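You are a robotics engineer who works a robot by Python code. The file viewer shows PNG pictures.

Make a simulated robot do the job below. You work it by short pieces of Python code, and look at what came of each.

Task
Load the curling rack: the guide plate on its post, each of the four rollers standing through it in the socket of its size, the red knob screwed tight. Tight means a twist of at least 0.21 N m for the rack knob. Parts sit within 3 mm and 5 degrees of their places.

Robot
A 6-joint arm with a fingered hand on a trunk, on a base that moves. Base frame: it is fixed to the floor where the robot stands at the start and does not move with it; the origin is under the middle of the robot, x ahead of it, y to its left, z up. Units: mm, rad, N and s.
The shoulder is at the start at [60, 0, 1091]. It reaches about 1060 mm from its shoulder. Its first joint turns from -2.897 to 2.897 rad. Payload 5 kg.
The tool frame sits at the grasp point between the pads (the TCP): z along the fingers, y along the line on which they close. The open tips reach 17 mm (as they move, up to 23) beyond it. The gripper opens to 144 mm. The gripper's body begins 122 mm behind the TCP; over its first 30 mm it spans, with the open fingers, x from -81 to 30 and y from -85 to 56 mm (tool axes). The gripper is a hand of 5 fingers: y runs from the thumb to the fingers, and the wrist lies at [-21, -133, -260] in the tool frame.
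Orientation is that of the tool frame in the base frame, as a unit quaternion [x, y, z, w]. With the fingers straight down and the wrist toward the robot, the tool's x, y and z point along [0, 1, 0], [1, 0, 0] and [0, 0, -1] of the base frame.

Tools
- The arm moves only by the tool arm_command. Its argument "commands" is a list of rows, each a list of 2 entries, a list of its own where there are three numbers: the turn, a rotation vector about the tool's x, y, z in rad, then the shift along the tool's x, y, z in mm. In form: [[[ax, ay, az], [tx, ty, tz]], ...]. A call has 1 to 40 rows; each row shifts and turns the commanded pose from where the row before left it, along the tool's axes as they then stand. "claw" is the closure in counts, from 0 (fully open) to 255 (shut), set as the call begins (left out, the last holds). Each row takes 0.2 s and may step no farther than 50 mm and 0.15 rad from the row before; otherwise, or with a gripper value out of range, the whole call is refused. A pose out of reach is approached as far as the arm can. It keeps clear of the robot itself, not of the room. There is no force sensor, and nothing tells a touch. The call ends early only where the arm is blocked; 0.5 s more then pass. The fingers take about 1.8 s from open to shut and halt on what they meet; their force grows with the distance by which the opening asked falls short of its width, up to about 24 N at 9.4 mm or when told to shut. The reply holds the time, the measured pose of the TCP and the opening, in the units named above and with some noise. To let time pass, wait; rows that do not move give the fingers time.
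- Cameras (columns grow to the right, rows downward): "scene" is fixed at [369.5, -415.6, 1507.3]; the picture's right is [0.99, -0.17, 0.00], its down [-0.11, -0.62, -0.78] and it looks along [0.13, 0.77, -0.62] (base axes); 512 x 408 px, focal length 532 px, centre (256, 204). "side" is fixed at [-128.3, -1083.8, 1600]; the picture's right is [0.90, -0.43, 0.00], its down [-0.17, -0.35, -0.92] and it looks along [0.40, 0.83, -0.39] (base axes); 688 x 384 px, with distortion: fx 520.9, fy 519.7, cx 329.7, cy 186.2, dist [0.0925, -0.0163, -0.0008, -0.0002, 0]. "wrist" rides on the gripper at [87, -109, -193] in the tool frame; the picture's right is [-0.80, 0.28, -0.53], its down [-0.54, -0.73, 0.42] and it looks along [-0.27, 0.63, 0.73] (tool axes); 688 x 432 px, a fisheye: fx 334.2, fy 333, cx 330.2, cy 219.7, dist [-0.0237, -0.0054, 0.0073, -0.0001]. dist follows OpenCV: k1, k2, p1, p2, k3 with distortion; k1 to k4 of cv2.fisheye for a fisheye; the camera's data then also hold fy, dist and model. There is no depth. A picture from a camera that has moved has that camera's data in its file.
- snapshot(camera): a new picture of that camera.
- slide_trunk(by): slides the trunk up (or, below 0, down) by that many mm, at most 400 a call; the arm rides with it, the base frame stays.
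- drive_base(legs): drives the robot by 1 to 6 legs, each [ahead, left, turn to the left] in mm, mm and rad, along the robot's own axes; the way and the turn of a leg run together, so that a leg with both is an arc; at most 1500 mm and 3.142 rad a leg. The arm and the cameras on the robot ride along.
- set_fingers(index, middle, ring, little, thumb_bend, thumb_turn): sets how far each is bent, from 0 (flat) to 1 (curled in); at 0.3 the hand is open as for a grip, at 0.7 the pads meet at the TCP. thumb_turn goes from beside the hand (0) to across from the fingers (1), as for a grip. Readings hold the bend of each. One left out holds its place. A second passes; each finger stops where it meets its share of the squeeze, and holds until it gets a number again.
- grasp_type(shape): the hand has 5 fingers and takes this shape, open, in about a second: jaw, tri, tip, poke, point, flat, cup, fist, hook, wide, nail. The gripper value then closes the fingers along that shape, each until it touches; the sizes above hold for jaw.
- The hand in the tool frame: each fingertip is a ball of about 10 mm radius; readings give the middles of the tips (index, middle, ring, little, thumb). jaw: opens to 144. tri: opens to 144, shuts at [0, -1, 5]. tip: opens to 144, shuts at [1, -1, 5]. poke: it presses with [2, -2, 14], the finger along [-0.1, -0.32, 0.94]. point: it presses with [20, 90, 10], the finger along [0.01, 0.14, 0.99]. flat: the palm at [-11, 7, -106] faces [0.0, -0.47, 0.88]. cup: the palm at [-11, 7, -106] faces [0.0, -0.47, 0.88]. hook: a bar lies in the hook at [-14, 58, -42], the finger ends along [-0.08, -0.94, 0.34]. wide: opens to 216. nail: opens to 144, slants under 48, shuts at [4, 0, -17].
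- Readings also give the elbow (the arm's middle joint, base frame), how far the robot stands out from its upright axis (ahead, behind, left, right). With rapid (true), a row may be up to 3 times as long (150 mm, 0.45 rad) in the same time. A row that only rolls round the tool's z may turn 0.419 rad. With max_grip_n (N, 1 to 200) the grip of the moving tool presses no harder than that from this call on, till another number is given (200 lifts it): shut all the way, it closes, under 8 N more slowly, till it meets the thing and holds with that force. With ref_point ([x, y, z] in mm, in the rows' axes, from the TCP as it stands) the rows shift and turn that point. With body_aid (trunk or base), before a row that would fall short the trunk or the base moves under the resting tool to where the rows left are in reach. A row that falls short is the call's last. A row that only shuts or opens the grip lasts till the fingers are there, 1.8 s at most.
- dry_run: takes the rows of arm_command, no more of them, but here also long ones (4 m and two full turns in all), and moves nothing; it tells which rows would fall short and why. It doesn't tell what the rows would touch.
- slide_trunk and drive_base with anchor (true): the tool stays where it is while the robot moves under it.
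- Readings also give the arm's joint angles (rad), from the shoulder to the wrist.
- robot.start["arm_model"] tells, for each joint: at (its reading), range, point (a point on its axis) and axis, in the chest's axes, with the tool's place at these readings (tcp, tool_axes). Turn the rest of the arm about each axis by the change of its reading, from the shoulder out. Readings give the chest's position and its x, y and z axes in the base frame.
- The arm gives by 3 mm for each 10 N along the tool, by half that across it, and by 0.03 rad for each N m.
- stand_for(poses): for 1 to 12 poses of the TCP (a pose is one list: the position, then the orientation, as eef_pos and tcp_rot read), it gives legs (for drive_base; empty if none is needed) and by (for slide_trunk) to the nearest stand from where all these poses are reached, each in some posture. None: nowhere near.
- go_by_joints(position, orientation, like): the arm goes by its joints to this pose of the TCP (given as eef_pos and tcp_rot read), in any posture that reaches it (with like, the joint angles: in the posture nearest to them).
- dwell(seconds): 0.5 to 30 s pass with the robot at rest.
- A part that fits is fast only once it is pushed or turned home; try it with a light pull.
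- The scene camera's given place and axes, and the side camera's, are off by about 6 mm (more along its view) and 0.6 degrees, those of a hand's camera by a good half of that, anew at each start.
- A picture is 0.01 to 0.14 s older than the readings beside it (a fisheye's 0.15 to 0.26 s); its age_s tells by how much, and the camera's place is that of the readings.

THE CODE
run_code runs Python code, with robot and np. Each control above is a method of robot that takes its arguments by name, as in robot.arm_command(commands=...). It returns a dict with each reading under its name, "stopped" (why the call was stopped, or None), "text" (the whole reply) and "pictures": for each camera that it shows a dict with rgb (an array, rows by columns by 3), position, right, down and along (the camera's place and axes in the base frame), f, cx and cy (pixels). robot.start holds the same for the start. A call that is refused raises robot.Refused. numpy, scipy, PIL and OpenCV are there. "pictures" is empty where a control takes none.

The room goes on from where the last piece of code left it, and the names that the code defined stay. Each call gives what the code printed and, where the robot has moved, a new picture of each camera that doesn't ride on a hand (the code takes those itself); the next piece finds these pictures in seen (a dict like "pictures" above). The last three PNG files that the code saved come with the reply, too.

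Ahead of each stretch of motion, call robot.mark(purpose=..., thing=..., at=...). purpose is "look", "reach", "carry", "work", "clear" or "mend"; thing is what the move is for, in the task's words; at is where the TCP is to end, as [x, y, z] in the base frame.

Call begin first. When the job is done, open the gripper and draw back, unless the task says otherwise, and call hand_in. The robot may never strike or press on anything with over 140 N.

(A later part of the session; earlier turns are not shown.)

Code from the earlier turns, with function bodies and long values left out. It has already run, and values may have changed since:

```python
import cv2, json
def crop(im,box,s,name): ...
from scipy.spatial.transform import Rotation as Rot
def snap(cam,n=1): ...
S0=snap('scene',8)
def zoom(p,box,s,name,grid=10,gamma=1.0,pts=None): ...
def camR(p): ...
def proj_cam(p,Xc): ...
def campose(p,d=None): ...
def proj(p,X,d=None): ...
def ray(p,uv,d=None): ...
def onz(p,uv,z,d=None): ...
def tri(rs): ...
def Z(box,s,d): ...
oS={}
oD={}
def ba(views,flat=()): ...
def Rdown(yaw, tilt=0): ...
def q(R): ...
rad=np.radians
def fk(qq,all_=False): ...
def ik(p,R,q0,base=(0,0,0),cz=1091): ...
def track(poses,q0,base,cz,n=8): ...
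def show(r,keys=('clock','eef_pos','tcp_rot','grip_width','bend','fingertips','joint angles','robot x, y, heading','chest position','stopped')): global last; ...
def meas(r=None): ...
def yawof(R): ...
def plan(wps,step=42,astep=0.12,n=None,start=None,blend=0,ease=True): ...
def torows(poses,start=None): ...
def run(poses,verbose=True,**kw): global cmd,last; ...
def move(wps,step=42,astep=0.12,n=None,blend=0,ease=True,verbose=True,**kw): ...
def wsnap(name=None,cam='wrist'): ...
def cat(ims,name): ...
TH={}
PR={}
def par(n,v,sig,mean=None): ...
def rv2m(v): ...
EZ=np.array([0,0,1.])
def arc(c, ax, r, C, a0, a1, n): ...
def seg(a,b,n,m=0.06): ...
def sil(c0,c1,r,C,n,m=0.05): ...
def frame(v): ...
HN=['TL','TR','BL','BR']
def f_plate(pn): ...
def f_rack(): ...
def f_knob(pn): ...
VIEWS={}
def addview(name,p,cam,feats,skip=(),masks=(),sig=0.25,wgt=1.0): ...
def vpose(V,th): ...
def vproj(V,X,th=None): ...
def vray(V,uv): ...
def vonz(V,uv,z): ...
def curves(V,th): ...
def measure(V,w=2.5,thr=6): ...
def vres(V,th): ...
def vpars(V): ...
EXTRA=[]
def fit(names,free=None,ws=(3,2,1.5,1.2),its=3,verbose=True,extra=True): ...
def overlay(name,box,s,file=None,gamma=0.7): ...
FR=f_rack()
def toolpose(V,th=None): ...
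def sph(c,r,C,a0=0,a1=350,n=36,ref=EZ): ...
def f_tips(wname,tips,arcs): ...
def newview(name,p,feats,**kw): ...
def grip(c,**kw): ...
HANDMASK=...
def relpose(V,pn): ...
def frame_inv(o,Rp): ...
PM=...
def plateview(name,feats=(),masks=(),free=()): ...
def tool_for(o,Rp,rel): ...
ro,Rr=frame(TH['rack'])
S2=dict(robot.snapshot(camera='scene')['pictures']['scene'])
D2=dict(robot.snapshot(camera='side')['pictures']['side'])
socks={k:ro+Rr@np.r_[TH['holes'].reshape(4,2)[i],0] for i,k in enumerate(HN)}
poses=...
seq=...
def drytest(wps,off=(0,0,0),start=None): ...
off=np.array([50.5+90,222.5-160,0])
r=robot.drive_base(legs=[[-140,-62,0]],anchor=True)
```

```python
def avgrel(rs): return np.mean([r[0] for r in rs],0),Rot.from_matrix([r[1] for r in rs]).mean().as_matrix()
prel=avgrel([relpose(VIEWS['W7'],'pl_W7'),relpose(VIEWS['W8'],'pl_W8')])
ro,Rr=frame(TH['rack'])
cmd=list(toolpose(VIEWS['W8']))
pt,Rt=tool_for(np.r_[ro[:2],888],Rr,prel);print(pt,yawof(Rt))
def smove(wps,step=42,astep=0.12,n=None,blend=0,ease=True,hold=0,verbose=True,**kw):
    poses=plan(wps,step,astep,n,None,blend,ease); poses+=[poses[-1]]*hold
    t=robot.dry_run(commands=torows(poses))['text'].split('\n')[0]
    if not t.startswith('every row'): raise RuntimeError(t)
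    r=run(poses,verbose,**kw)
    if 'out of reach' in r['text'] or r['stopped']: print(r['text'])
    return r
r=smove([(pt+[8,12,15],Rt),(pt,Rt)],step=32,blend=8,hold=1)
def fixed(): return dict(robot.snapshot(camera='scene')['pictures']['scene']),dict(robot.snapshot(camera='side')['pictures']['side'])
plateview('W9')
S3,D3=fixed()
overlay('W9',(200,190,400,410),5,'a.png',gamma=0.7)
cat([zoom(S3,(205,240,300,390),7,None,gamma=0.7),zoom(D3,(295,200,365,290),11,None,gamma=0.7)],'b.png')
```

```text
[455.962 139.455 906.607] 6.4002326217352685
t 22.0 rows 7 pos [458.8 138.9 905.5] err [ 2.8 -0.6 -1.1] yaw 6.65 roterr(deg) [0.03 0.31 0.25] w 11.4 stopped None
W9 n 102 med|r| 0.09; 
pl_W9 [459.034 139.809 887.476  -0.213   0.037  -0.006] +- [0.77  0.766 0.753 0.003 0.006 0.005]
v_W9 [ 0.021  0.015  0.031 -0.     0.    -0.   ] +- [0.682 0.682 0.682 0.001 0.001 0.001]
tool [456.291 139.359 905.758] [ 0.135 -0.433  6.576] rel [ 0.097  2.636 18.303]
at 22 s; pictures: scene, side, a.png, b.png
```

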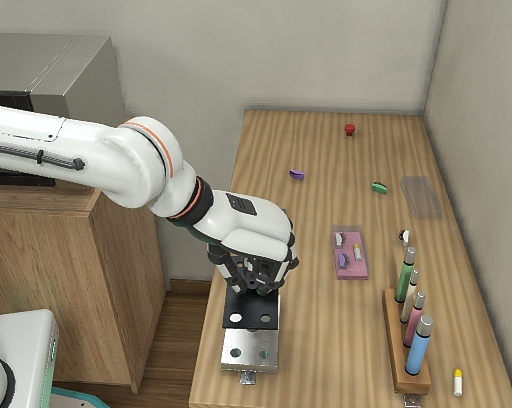

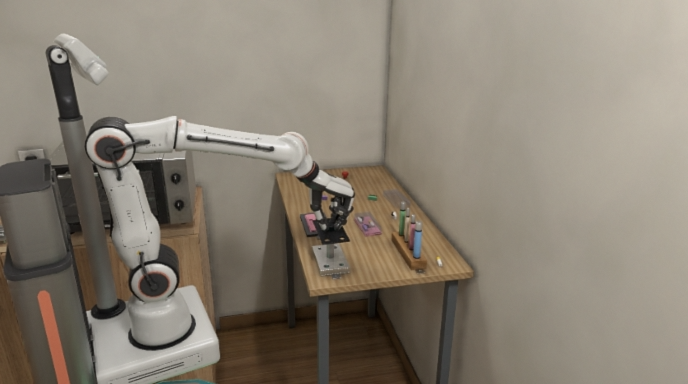

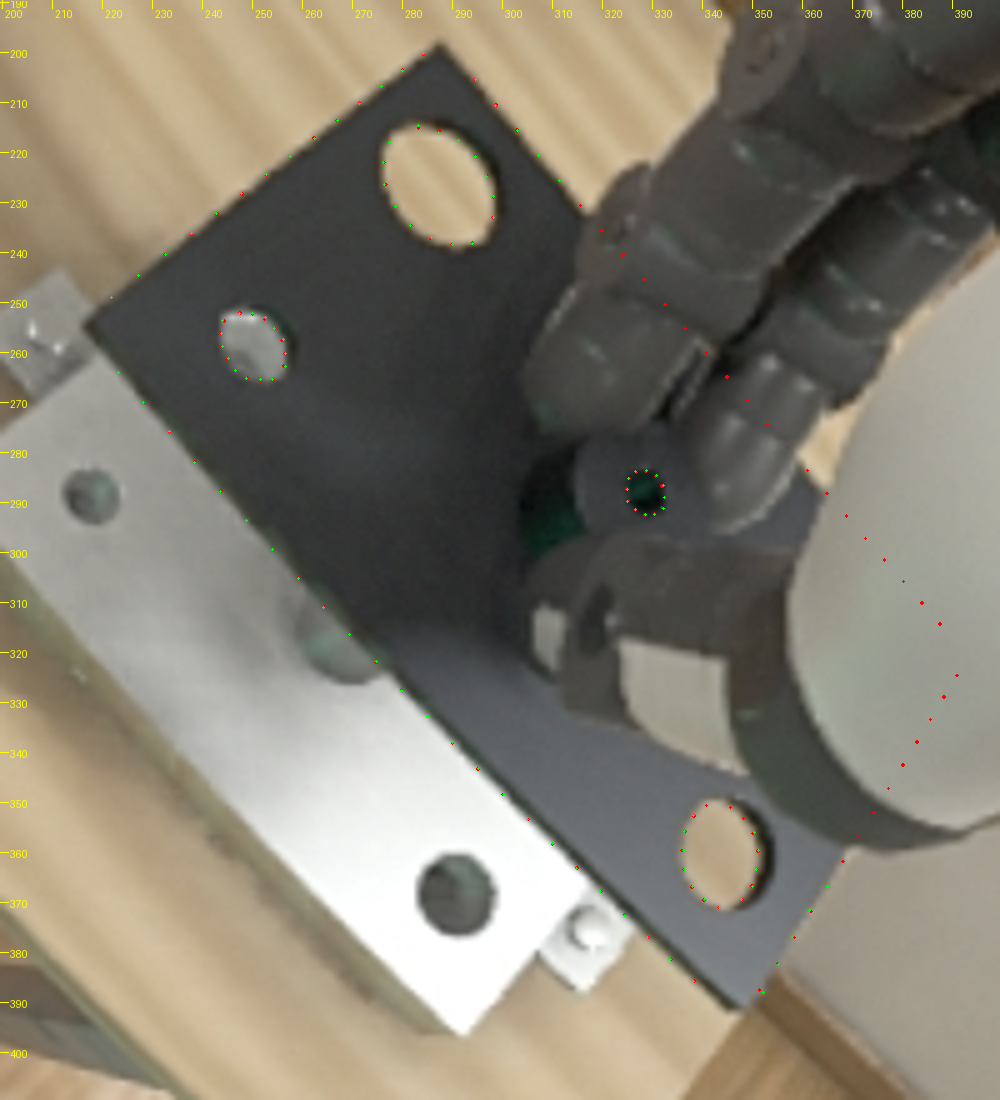

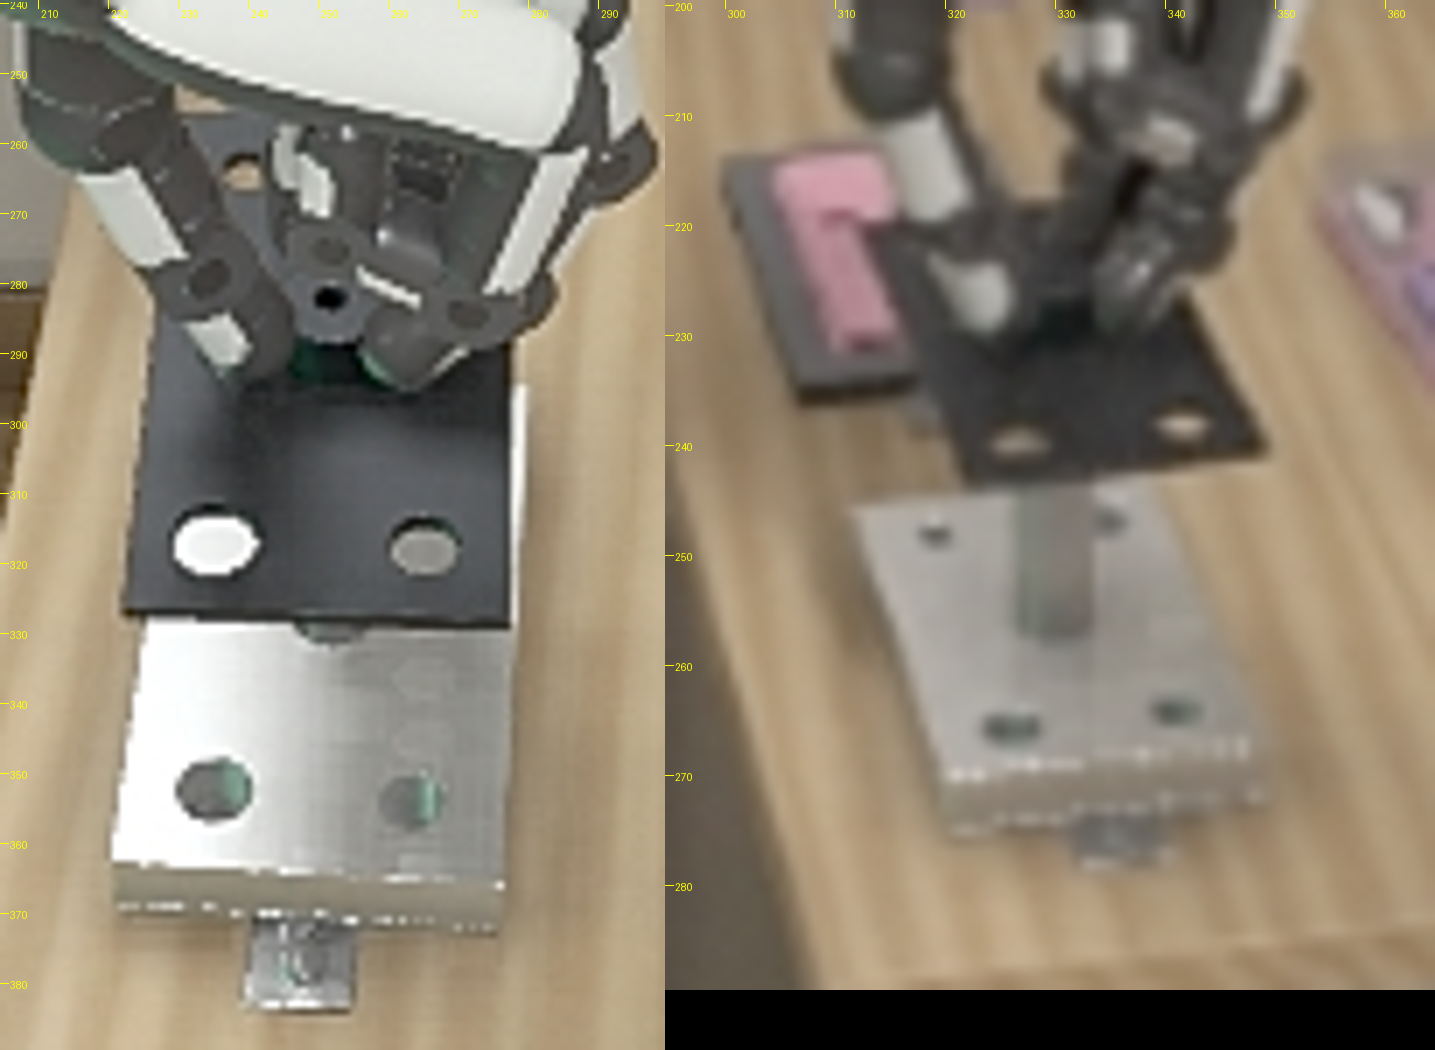

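```python
_measure0=measure
def measure(V,w=2.5,thr=6):
    _measure0(V,w,thr)
    U=V['M']
    for poly,labs,mg in V.get('occ',[]):
        m=np.array(poly(V) if callable(poly) else poly,np.float32)
        ins=np.array([cv2.pointPolygonTest(m,(float(a),float(b)),True)>-mg for a,b in vproj(V,np.vstack([c[1] for c in curves(V,TH)]))])
        V['ok']&=~(ins&np.array([any(l.startswith(s) for s in labs) for l in V['lab']]))
def platepoly(pn):
    def f(V):
        o,R=frame(TH[pn]);w,l,t=TH['pdim'][:3];cs=np.array([[-w,-l],[w,-l],[w,l],[-w,l]])/2;P_=[]
        for i in range(4):
            for dz in(0,-t): P_.append(seg(o+R@np.r_[cs[i],dz],o+R@np.r_[cs[(i+1)%4],dz],6,0))
        return cv2.convexHull(vproj(V,np.vstack(P_)).astype(np.float32))[:,0]
    return f
RL=['re','rs','post','stud']
VIEWS['W9']['feats'].append(FR);VIEWS['W9']['occ']=[(platepoly('pl_W9'),RL,2)];VIEWS['W9']['skip']|={'re1','rs1','rs3'}
addview('S3',S3,'scene',[f_plate('pl_W9'),FR],skip=['hub','pe2','ph0','ph1','rs0','rs1','re2'],masks=[[(205,240),(300,240),(300,288),(270,290),(262,297),(256,290),(256,278),(247,278),(245,295),(235,295),(222,282)]]);VIEWS['S3']['occ']=[(platepoly('pl_W9'),RL,1.5)]
addview('D3',D3,'side',[f_plate('pl_W9'),FR],skip=['hub','pe2','ph0','ph1','bore','stud','postt'],masks=[[(310,200),(355,200),(348,226),(335,231),(320,231),(314,222)]],sig=0.35);VIEWS['D3']['occ']=[(platepoly('pl_W9'),RL,1.5)]
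PR['pl_W9'][1][:]=[10,10,10,.1,.1,.1];PR['pl_W8'][1][:]=[10,10,10,.1,.1,.1]
VIEWS['W8']['skip']|={'rs2','rs3','re0'}
MAIN=['S0','D0','W0','W1','W2','W3','S1','W4','W7','S2','D2','W8','W9','S3','D3']
fit(MAIN,ws=(3,2,1.5,1.2))
print('plate - rack',TH['pl_W9'][:4]-TH['rack'])
cat([overlay('W9',(180,190,400,410),4),overlay('S3',(205,250,300,380),7)],'a.png')
```

```text
S0 n 380 med|r| 0.13; D0 n 262 med|r| 0.10; W0 n 228 med|r| 0.13; W1 n 237 med|r| 0.15; W2 n 205 med|r| 0.11; W3 n 179 med|r| 0.09; S1 n 24 med|r| 0.19; W4 n 129 med|r| 0.11; W7 n 206 med|r| 0.11; S2 n 251 med|r| 0.12; D2 n 204 med|r| 0.12; W8 n 206 med|r| 0.12; W9 n 179 med|r| 0.10; S3 n 158 med|r| 0.13; D3 n 217 med|r| 0.13; 
c_scene [ 3.631 -0.264  8.155 -0.002 -0.003  0.002] +- [1.278 1.287 1.557 0.001 0.001 0.001]
c_side [-3.682 -1.651  1.842  0.003  0.005 -0.003] +- [2.4   2.193 3.726 0.001 0.001 0.002]
c_wrist [-2.211 -0.016  1.133 -0.     0.002 -0.004] +- [0.39  0.383 0.771 0.001 0.001 0.001]
holes [-21.986  52.071  21.971  52.093 -22.014 -51.888  22.074 -51.869] +- [0.075 0.109 0.083 0.112 0.093 0.114 0.136 0.156]
kdim [13.059 10.153  7.218 24.496] +- [0.138 0.452 0.733 0.861]
knob0 [808.55  722.942 803.671] +- [0.814 0.661 0.83 ]
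pdim [ 79.7   139.751   3.694  16.586  11.403   3.288] +- [0.171 0.234 0.201 0.202 0.196 0.076]
pl_W7 [530.935 244.784 920.633  -0.248   0.02    0.008] +- [0.546 0.428 0.677 0.003 0.006 0.004]
pl_W8 [531.216 243.077 919.648  -0.244   0.009   0.01 ] +- [0.577 0.464 0.783 0.003 0.007 0.005]
pl_W9 [459.305 139.104 888.982  -0.212   0.039  -0.006] +- [0.591 0.493 0.678 0.003 0.005 0.004]
plate0 [721.947 518.379 783.761  -0.292] +- [0.613 0.459 0.701 0.002]
prad [ 5.7   10.723  8.636  7.131] +- [0.067 0.082 0.087 0.135]
rack [458.863 139.529 799.085  -0.245] +- [0.607 0.528 0.714 0.002]
rdim [ 85.979 144.236  50.586  10.72   27.213   3.052] +- [0.172 0.265 0.299 0.072 0.556 0.1  ]
srad [ 5.453 10.505  8.466  7.001] +- [0.067 0.083 0.085 0.116]
tiprad [ 9.356 10.756] +- [0.153 0.562]
plate - rack [ 0.442 -0.424 89.897  0.033]
at 22 s; pictures: a.png
```

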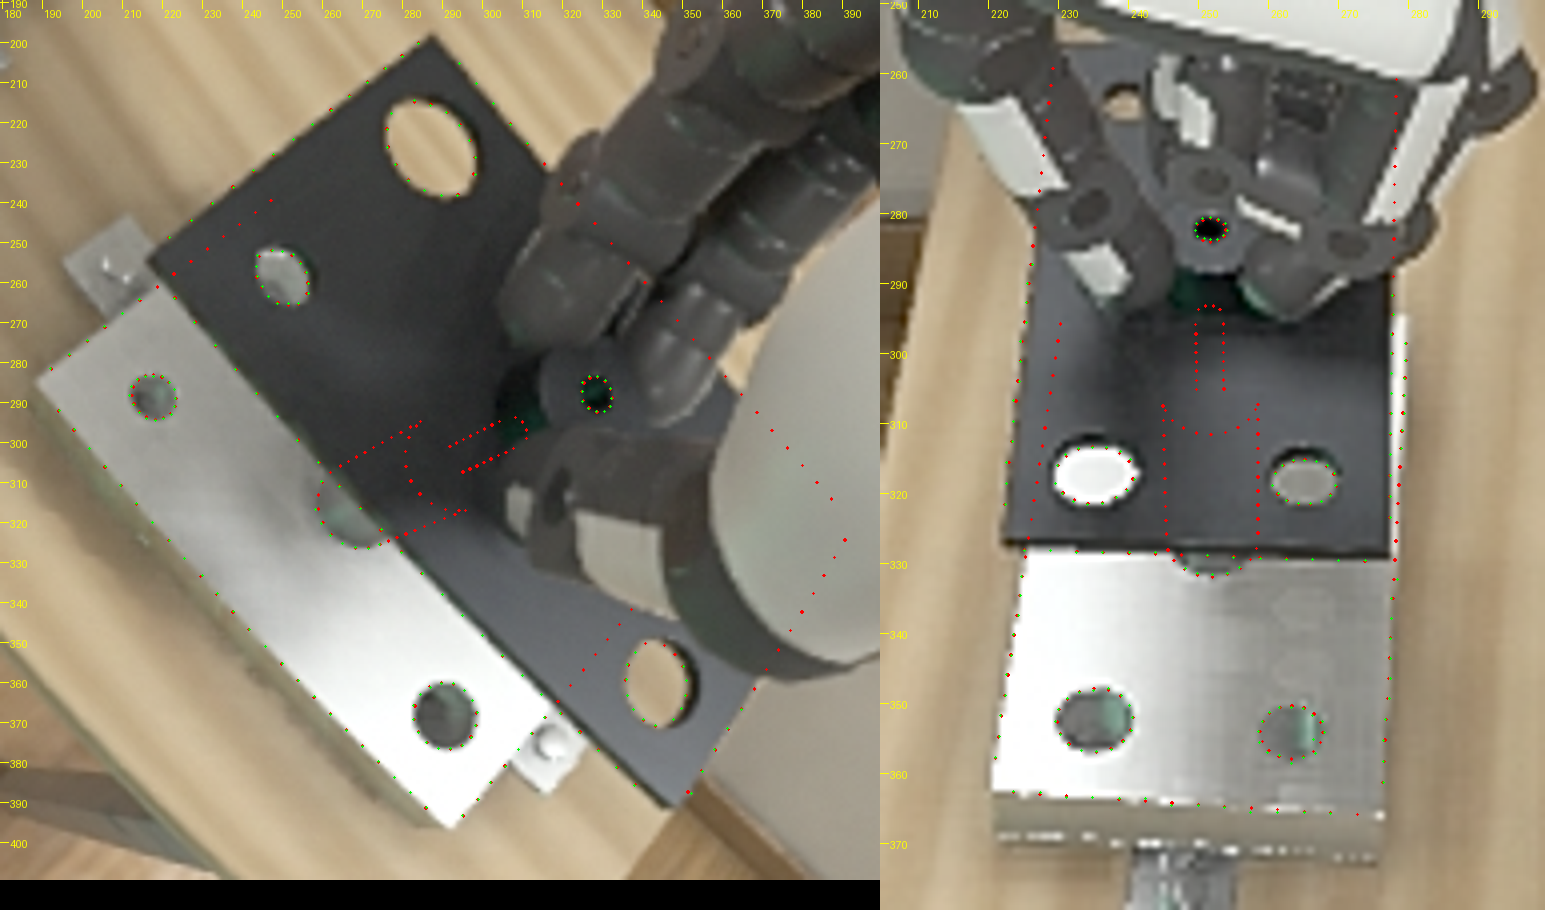

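```python
prel=relpose(VIEWS['W9'],'pl_W9'); cmd=list(toolpose(VIEWS['W9'])); ro,Rr=frame(TH['rack'])
pa,Rt=tool_for(np.r_[ro[:2],884],Rr,prel); pb,_=tool_for(np.r_[ro[:2],874],Rr,prel)
print(cmd[0],pa,pb)
r=run([(pa,Rt),((pa*2+pb)/3,Rt),((pa+2*pb)/3,Rt),(pb,Rt),(pb,Rt)]); show(r,('fingertips',))
def platecheck(name):
    W=wsnap(); S,D=fixed(); pn='pl_'+name; par(pn,np.zeros(6),1); F=f_plate(pn)
    newview(name,W,[F,FR],masks=PM,skip=['ph3','hub','re1','rs1','rs3']);VIEWS[name]['occ']=[(platepoly(pn),RL,2)]
    p,R=toolpose(VIEWS[name]); par(pn,frame_inv(p+R@prel[0],R@prel[1]),[5,5,5,.1,.1,.1])
    addview('S'+name,S,'scene',[F,FR],skip=['hub','pe2','ph0','ph1','rs0','rs1','re2']);VIEWS['S'+name]['occ']=[(platepoly(pn),RL,1.5)]
    u=vproj(VIEWS['S'+name],p+R@prel[0])[0]-vproj(VIEWS['S3'],TH['pl_W9'][:3])[0]; VIEWS['S'+name]['masks']=[np.array(m)+u for m in VIEWS['S3']['masks']]
    addview('D'+name,D,'side',[F,FR],skip=['hub','pe2','ph0','ph1','bore','stud','postt'],sig=0.35);VIEWS['D'+name]['occ']=[(platepoly(pn),RL,1.5)]
    u=vproj(VIEWS['D'+name],p+R@prel[0])[0]-vproj(VIEWS['D3'],TH['pl_W9'][:3])[0]; VIEWS['D'+name]['masks']=[np.array(m)+u for m in VIEWS['D3']['masks']]
    fit([name,'S'+name,'D'+name],free=['v_'+name,pn],ws=(5,3,2,1.5,1.2),verbose=['v_'+name,pn])
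    p,R=toolpose(VIEWS[name]);print('tool',p,'cmd',cmd[0],np.degrees(Rot.from_matrix(R@cmd[1].T).as_rotvec()),'rel',relpose(VIEWS[name],pn)[0]);print('plate - rack',TH[pn][:4]-TH['rack'])
    cat([overlay(name,(180,190,400,410),4),overlay('S'+name,(205,250,300,380),7)],'a.png')
platecheck('W10')
```

```text
[456.691 138.598 907.031] [456.369 139.807 902.071] [456.369 139.807 892.071]
t 23.2 rows 5 pos [457.5 138.8 893.8] err [ 1.1 -1.   1.7] yaw 4.47 roterr(deg) [ 0.24 -0.69 -0.24] w 11.5 stopped None
fingertips [[13.4, 15.1, 4.6], [-11.9, 13.9, 6.1], [-37.1, -5.5, -92.4], [-53.4, -7.4, -99.8], [-0.9, -16.9, 4.1]]
W10 n 172 med|r| 0.14; SW10 n 161 med|r| 0.15; DW10 n 191 med|r| 0.12; 
pl_W10 [459.209 140.268 875.351  -0.24   -0.006  -0.015] +- [0.117 0.118 0.218 0.002 0.004 0.004]
v_W10 [ 0.027  0.419  0.043  0.    -0.    -0.001] +- [0.391 0.33  0.267 0.001 0.001 0.001]
tool [456.656 140.831 893.547] cmd [456.369 139.807 892.071] [ 0.129 -0.582 -0.22 ] rel [-0.103  2.357 18.23 ]
plate - rack [ 0.346  0.74  76.266  0.005]
at 23 s; pictures: scene, side, a.png
```

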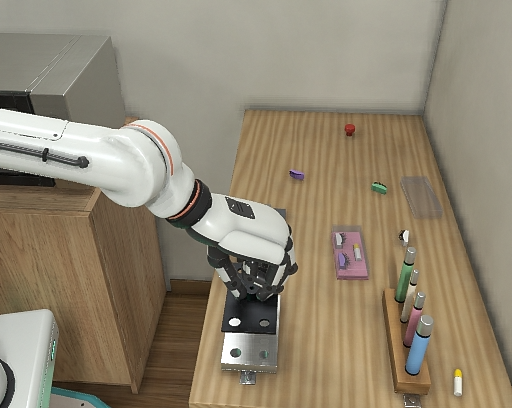

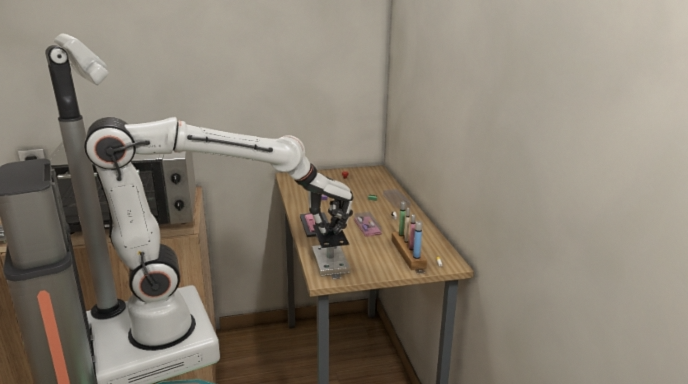

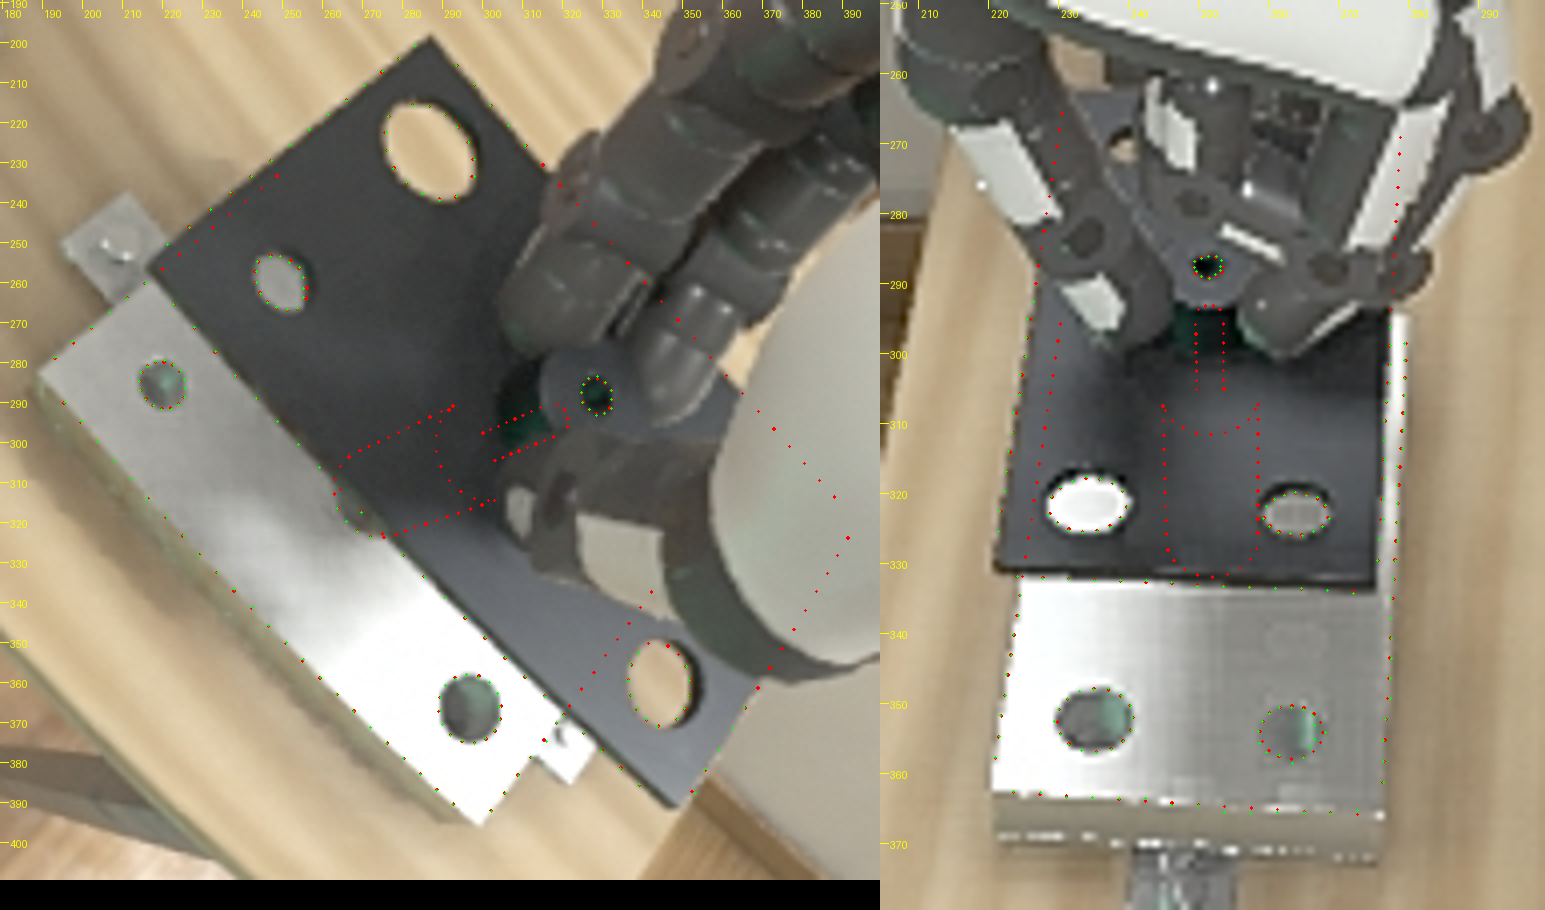

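```python
prel=relpose(VIEWS['W10'],'pl_W10')
Rt2=rv2m(np.array([0.003,0.008,-0.004]))@cmd[1]
r=smove([(cmd[0]+[-0.2,-0.5,-21.5],Rt2)],n=5,hold=1); show(r,('fingertips',))
platecheck('W11')
```

```text
t 24.5 rows 6 pos [458.6 138.8 872.3] err [ 2.4 -0.5  1.7] yaw 4.46 roterr(deg) [-0.03 -0.75 -0.01] w 11.9 stopped None
fingertips [[12.4, 14.5, 5.0], [-12.6, 15.4, 5.7], [-37.1, -5.5, -92.4], [-53.4, -7.4, -99.8], [-0.9, -16.9, 4.1]]
W11 n 150 med|r| 0.15; SW11 n 149 med|r| 0.17; DW11 n 175 med|r| 0.16; 
pl_W11 [459.058 139.878 854.063  -0.269  -0.01   -0.005] +- [0.128 0.115 0.235 0.002 0.005 0.004]
v_W11 [-0.3   -0.379 -0.071  0.001 -0.001 -0.   ] +- [0.379 0.335 0.265 0.001 0.001 0.001]
tool [456.736 140.484 872.11 ] cmd [456.169 139.307 870.571] [-0.056 -0.709  0.02 ] rel [-0.139  2.229 18.068]
plate - rack [ 0.195  0.35  54.978 -0.024]
at 25 s; pictures: scene, side, a.png
```

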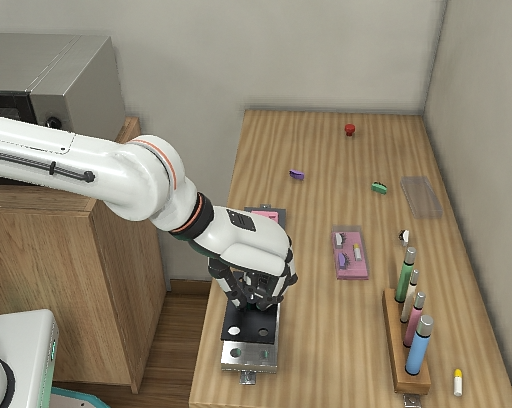

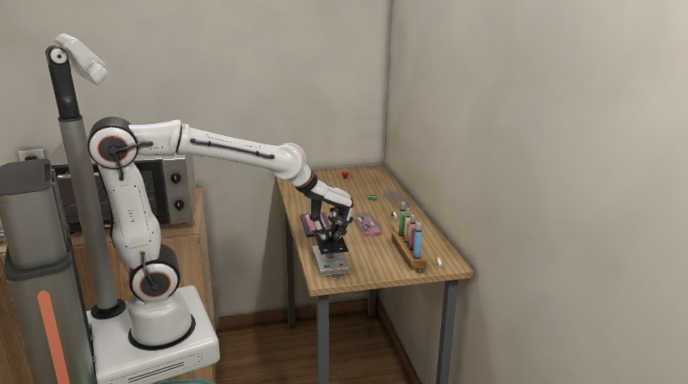

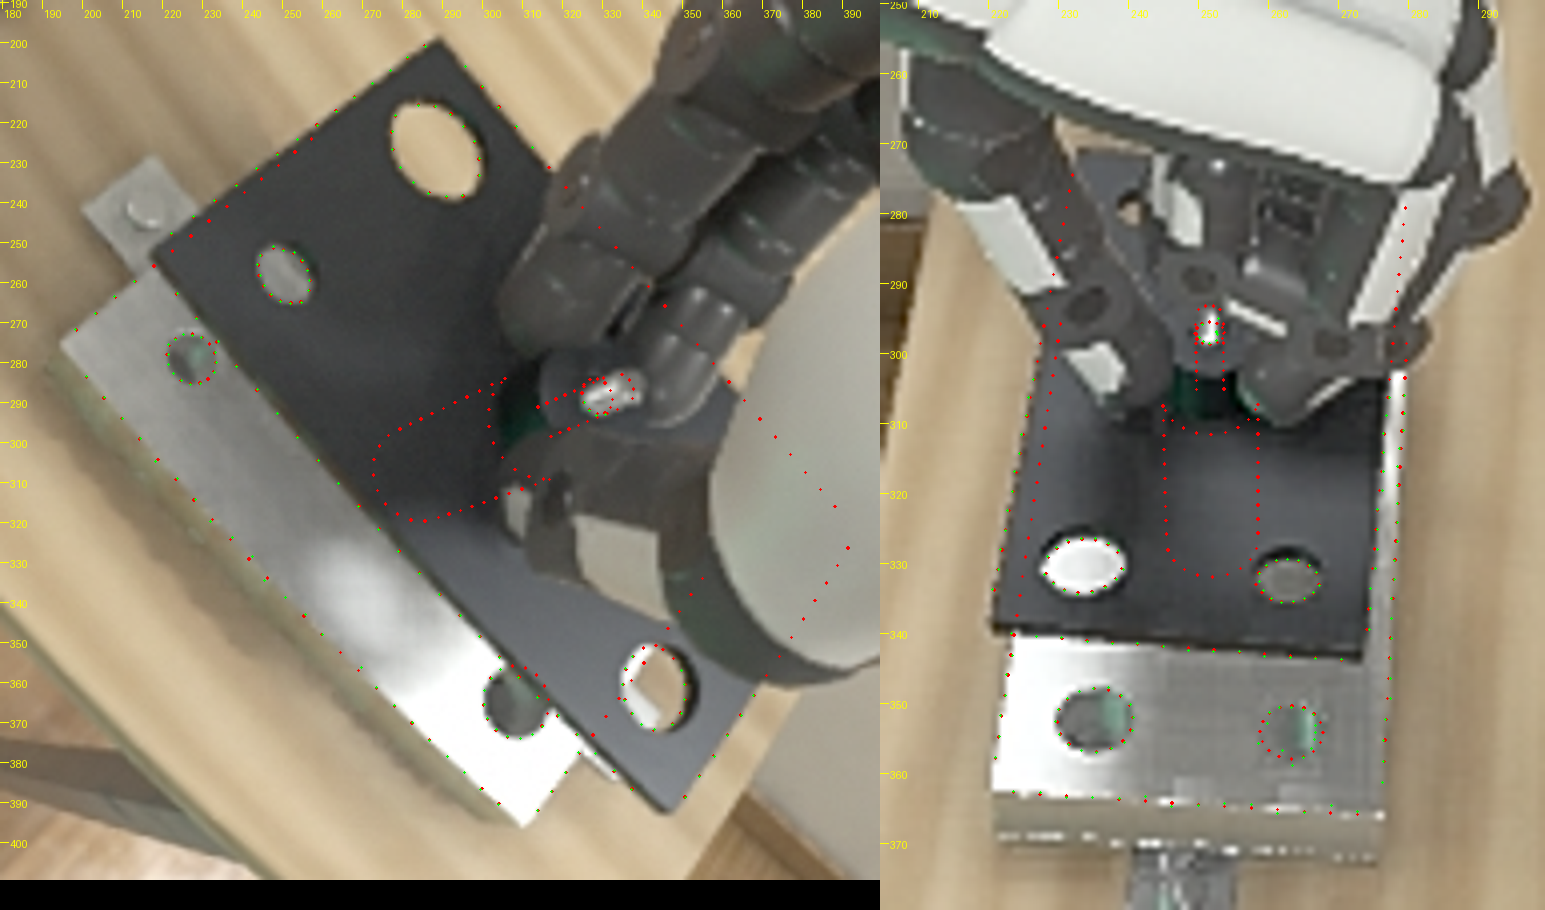

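```python
def about(pose,c,rv):
    Q=rv2m(np.array(rv,float)); return c+Q@(pose[0]-c),Q@pose[1]
pn_,Rn=about(cmd,np.r_[ro[:2],cmd[0][2]],[0,0,0.024])
r=run([(pn_+[0,0,-1.2],Rn)]*4,max_grip_n=4); show(r,('fingertips','bend'))
for n in ('W11','SW11','DW11'): VIEWS[n]['skip'].add('bore')
platecheck('W12')
```

```text
t 25.8 rows 4 pos [458.5 138.8 872.4] err [ 2.3 -0.4  3. ] yaw 5.68 roterr(deg) [ 0.06 -0.64 -0.17] w 13.3 stopped None
fingertips [[12.0, 15.8, 4.6], [-12.6, 15.4, 5.7], [-36.5, -6.4, -92.7], [-51.6, -8.0, -99.9], [-1.4, -17.9, 3.9]]
bend [0.67, 0.67, 1.0, 1.0, 0.66, 1.0]
W12 n 152 med|r| 0.15; SW12 n 151 med|r| 0.17; DW12 n 170 med|r| 0.14; 
pl_W12 [458.962 140.144 854.173  -0.26   -0.     -0.007] +- [0.128 0.116 0.236 0.002 0.005 0.003]
v_W12 [ 0.199  0.106 -1.165 -0.001  0.     0.001] +- [0.379 0.333 0.261 0.001 0.001 0.001]
tool [456.743 140.494 872.207] cmd [456.175 139.243 869.371] [-0.004 -0.601 -0.028] rel [ 0.058  2.166 18.045]
plate - rack [ 0.099  0.615 55.087 -0.015]
at 26 s; pictures: scene, side, a.png
```

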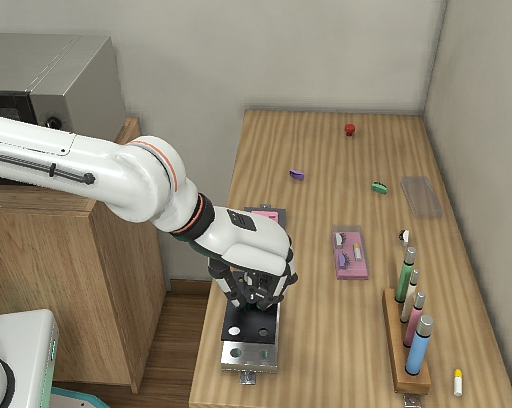

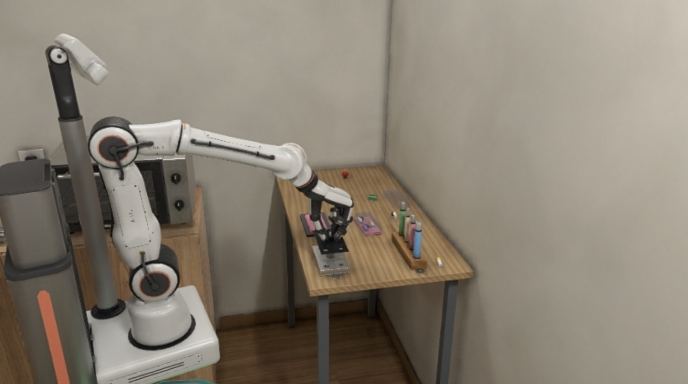

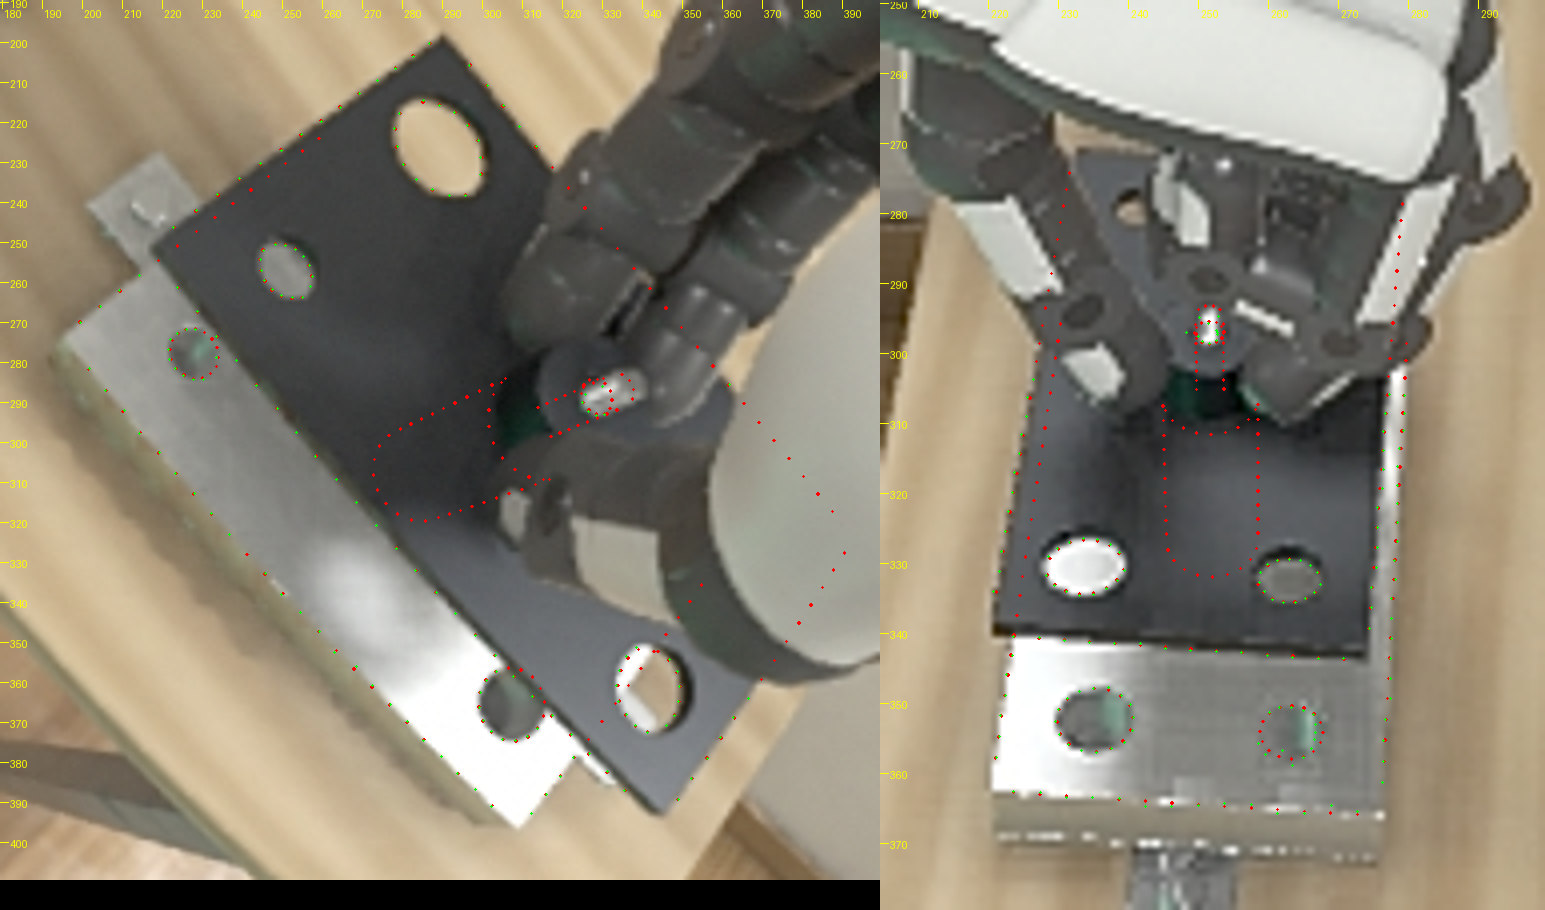

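```python
pn_,Rn=about(cmd,np.r_[ro[:2],cmd[0][2]],[0,0,0.016])
r=run([(pn_+[0,0,1.5],Rn)])
robot.mark(purpose='clear',thing='guide plate',at=[456,139,930])
p0=cmd[0].copy()
r=run([(p0,Rn)]*3+[(p0+[0,0,6],Rn),(p0+[0,0,22],Rn),(p0+[4,-2,45],Rn),(p0+[12,-5,62],Rn)],claw=185); show(r,('fingertips','bend'))
W13=wsnap('b.png');S4,D4=fixed()
par('plateR',TH['pl_W12'],[5,5,5,.1,.1,.1]);FPR=f_plate('plateR')
OPENMASK=[HANDMASK[0],[(306,262),(320,225),(360,190),(400,240),(362,285),(345,285)]]
newview('W13',W13,[FPR,FR],masks=OPENMASK,skip=['bore','re1','rs1','rs3','stud','post']);VIEWS['W13']['occ']=[(platepoly('plateR'),RL,2)]
addview('S4',S4,'scene',[FPR,FR],skip=['bore','hub','rs0','rs1','re2','stud','post','pe2','ph0','ph1']);VIEWS['S4']['occ']=[(platepoly('plateR'),RL,1.5)]
addview('D4',D4,'side',[FPR,FR],skip=['bore','hub','stud','postt','ph0','ph1'],sig=0.35);VIEWS['D4']['occ']=[(platepoly('plateR'),RL,1.5)]
fit(['W13','S4','D4'],free=['v_W13','plateR'],ws=(5,3,2,1.5,1.2));print('plate - rack',TH['plateR'][:4]-TH['rack'])
cat([overlay('W13',(180,200,400,420),4),overlay('S4',(205,250,300,380),7)],'a.png')
```

```text
t 26.5 rows 1 pos [458.5 138.8 872.6] err [ 2.3 -0.4  1.7] yaw 6.48 roterr(deg) [ 0.22 -0.46 -0.29] w 12.0 stopped None
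t 29.3 rows 7 pos [470.8 134.6 933.5] err [2.6 0.4 0.6] yaw 6.64 roterr(deg) [ 0.04 -0.14 -0.13] w 38.7 stopped None
fingertips [[11.6, 29.7, 6.0], [-12.6, 29.9, 5.5], [-35.4, -10.2, -78.2], [-50.8, -12.1, -88.3], [0.0, -30.8, 4.1]]
bend [0.59, 0.59, 0.95, 0.96, 0.6, 1.0]
W13 n 150 med|r| 0.14; S4 n 164 med|r| 0.16; D4 n 196 med|r| 0.15; 
plateR [458.909 139.585 854.949  -0.257   0.008   0.003] +- [0.098 0.165 0.239 0.002 0.004 0.004]
plate - rack [ 0.046  0.056 55.864 -0.012]
at 29 s; pictures: scene, side, b.png, a.png
```

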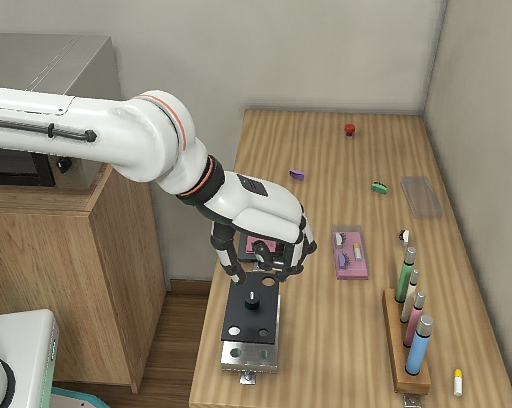

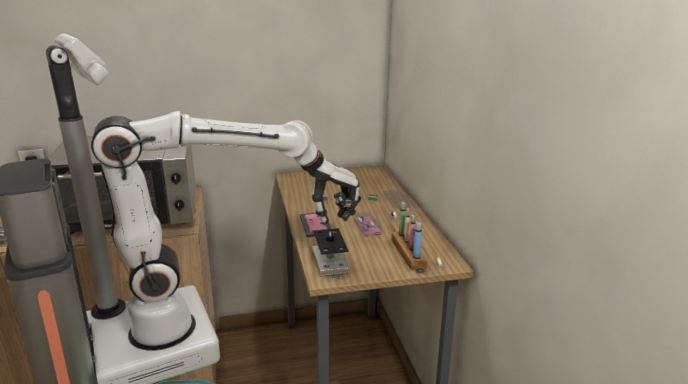

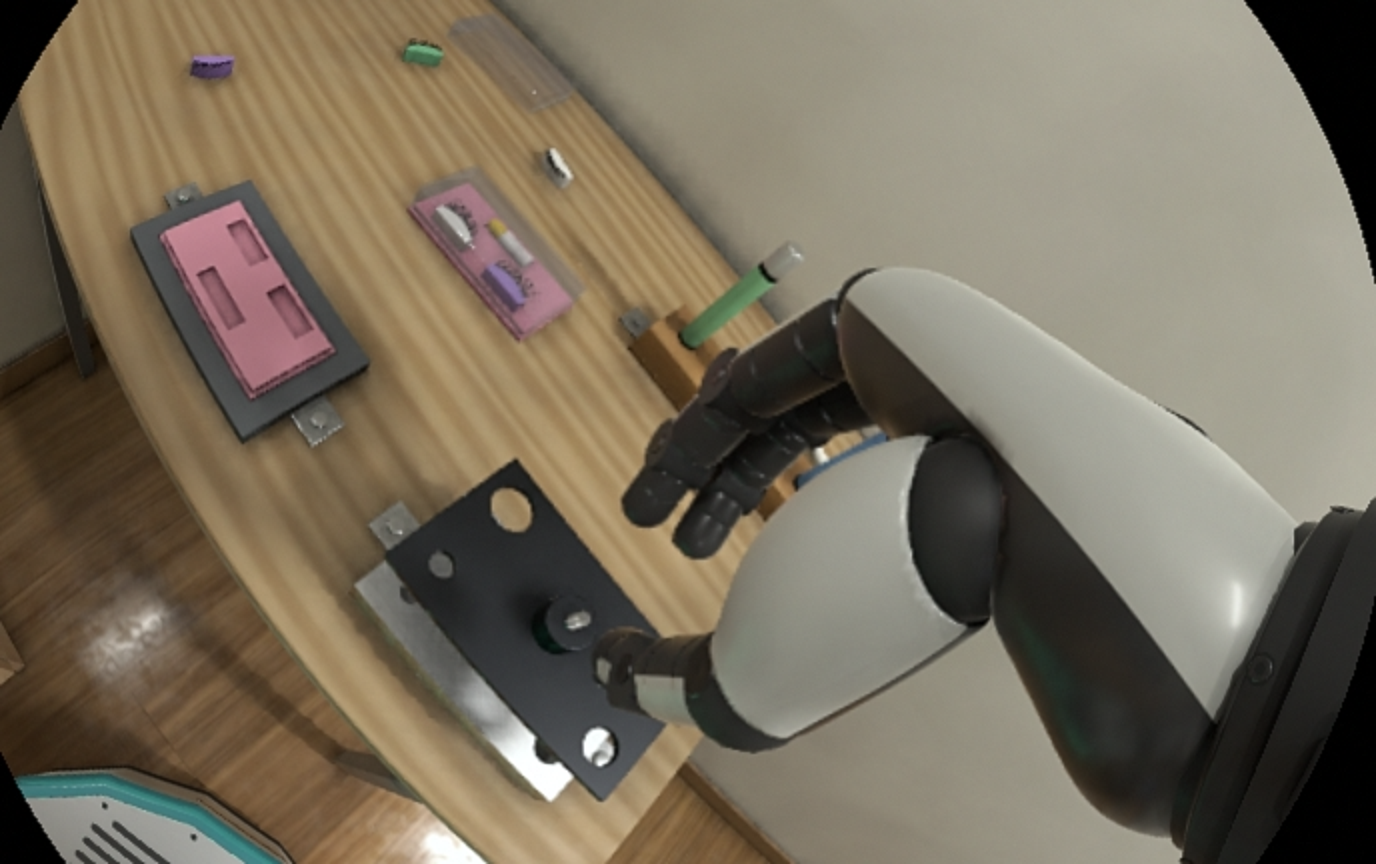

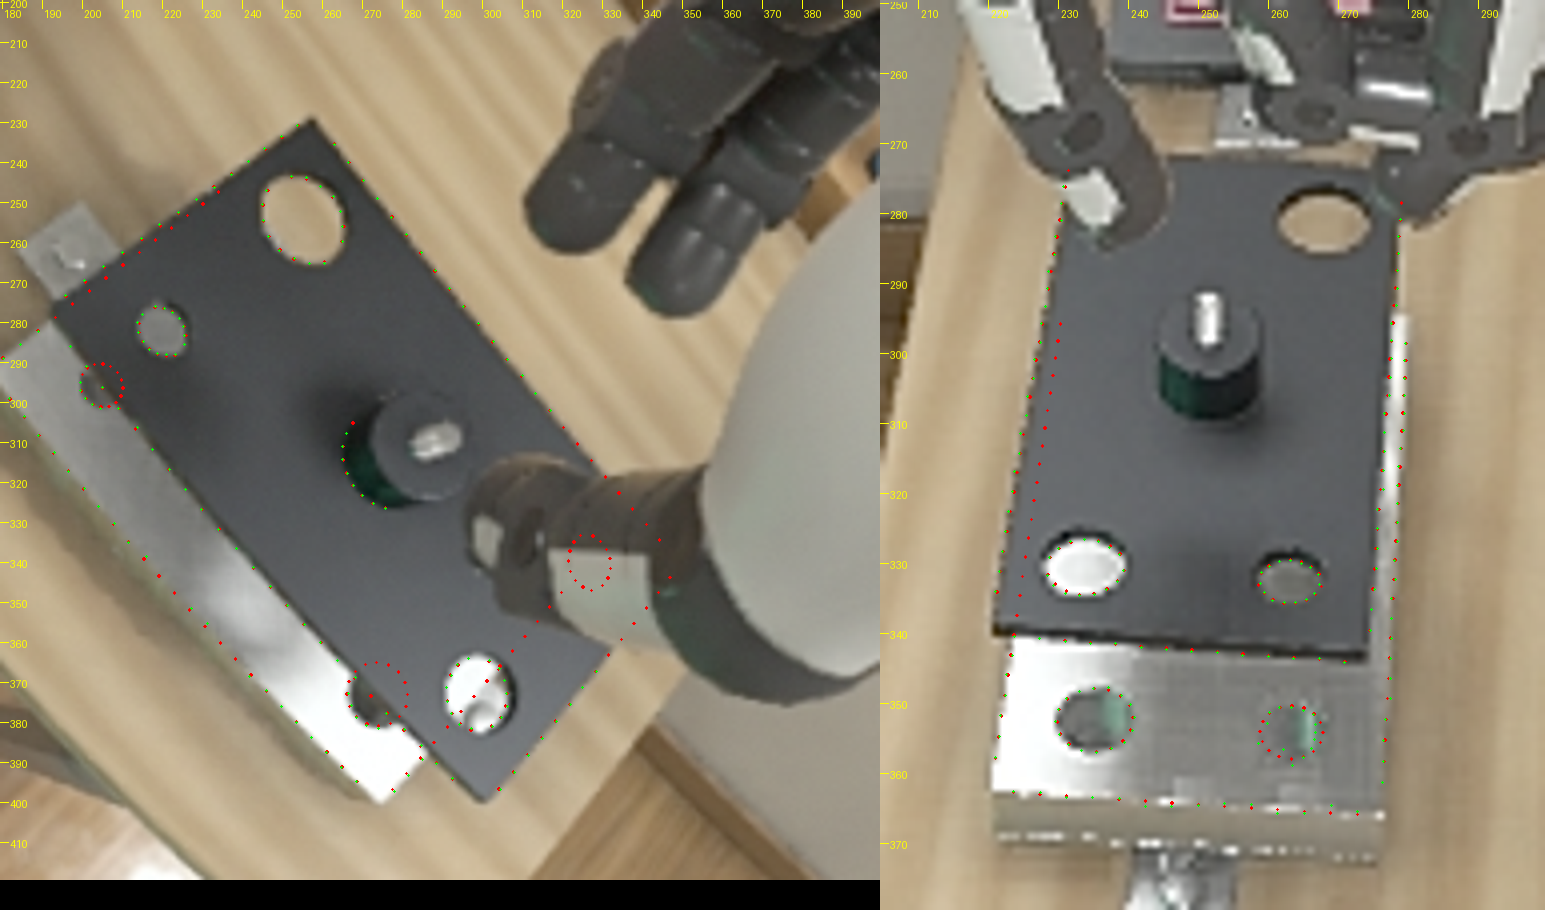

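```python
RN=['blue','pink','cream','green']
def f_roll(pn,cn,body=(28,108),cap=True):
    def g(th,C,st):
        v=th[pn]; o=v[:3]; ax=rv2m(np.r_[v[3:5],0])@EZ; r,rc=th['rad_'+cn]; out=[]
        out+=[('b_%s%d'%(cn,i),s) for i,s in enumerate(sil(o-body[1]*ax,o-body[0]*ax,r,C,20,0))]
        if cap:
            out+=[('c_%s%d'%(cn,i),s) for i,s in enumerate(sil(o-19*ax,o-3*ax,rc,C,5,0))]
            out.append(('t_'+cn,arc(o,ax,rc,C,115,245,7)))
        return out
    return g,[pn,'rad_'+cn]
V=VIEWS['S0']
for cn,r_ in zip(RN,(10,6.5,5,8)):
    P_=tri([vray(VIEWS['S0'],oS[cn]),vray(VIEWS['D0'],oD[cn])]);print(cn,P_)
    par('r0_'+cn,np.r_[P_[:2],921,0,0],[10,10,5,.01,.01]);par('rad_'+cn,[r_,r_-0.5],1.5)
def rollpoly(pn,cn,L=115):
    def f(V):
        v=TH[pn];o=v[:3];ax=rv2m(np.r_[v[3:5],0])@EZ;C=vpose(V,TH)[1];r=TH['rad_'+cn][0]
        return cv2.convexHull(vproj(V,np.vstack([arc(o-h*ax,ax,r,C,0,345,24) for h in(0,L/2,L)])).astype(np.float32))[:,0]
    return f
FRo={cn:f_roll('r0_'+cn,cn) for cn in RN}
for nm,p_,cam in (('S4r',S4,'scene'),('D4r',D4,'side'),('S0r',S0,'scene')):
    addview(nm,p_,cam,list(FRo.values()),sig=0.25 if cam=='scene' else 0.4)
    VIEWS[nm]['occ']=[(rollpoly('r0_'+a,a),[k+b for b in RN[i+1:] for k in('b_','c_','t_')],1.2) for i,a in enumerate(RN[:-1])]
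VIEWS['W13']['feats'].append(FRo['green'])
EXTRA[:]=[(lambda th:np.array([th['r0_'+c][2]-th['r0_blue'][2] for c in RN[1:]])/0.5,['r0_'+c for c in RN])]
fit(['S4r','D4r','S0r','W13'],free=['r0_'+c for c in RN]+['rad_'+c for c in RN],ws=(3,2,1.5,1.2))
cat([overlay('S4r',(380,240,445,385),7),overlay('D4r',(385,195,435,270),12),overlay('W13',(325,110,410,190),7)],'a.png')
```

```text
blue [681.844  15.704 921.431]
pink [692.025  59.532 923.434]
cream [701.359 102.188 925.428]
green [715.44  149.807 922.162]
S4r n 186 med|r| 0.14; D4r n 155 med|r| 0.29; S0r n 184 med|r| 0.16; W13 n 194 med|r| 0.14; 
r0_blue [679.76   12.611 923.489  -0.003  -0.005] +- [0.429 0.613 0.621 0.008 0.006]
r0_cream [698.115  96.275 923.413  -0.004  -0.008] +- [0.543 0.831 0.784 0.009 0.006]
r0_green [713.674 146.837 923.619   0.002  -0.001] +- [0.264 0.304 0.438 0.004 0.005]
r0_pink [690.614  56.3   923.498   0.003   0.004] +- [0.588 0.826 0.763 0.009 0.007]
rad_blue [10.043  9.888] +- [0.076 0.206]
rad_cream [5.169 5.745] +- [0.107 0.185]
rad_green [8.018 7.898] +- [0.12  0.217]
rad_pink [6.072 6.523] +- [0.21  0.161]
at 29 s; pictures: a.png
```

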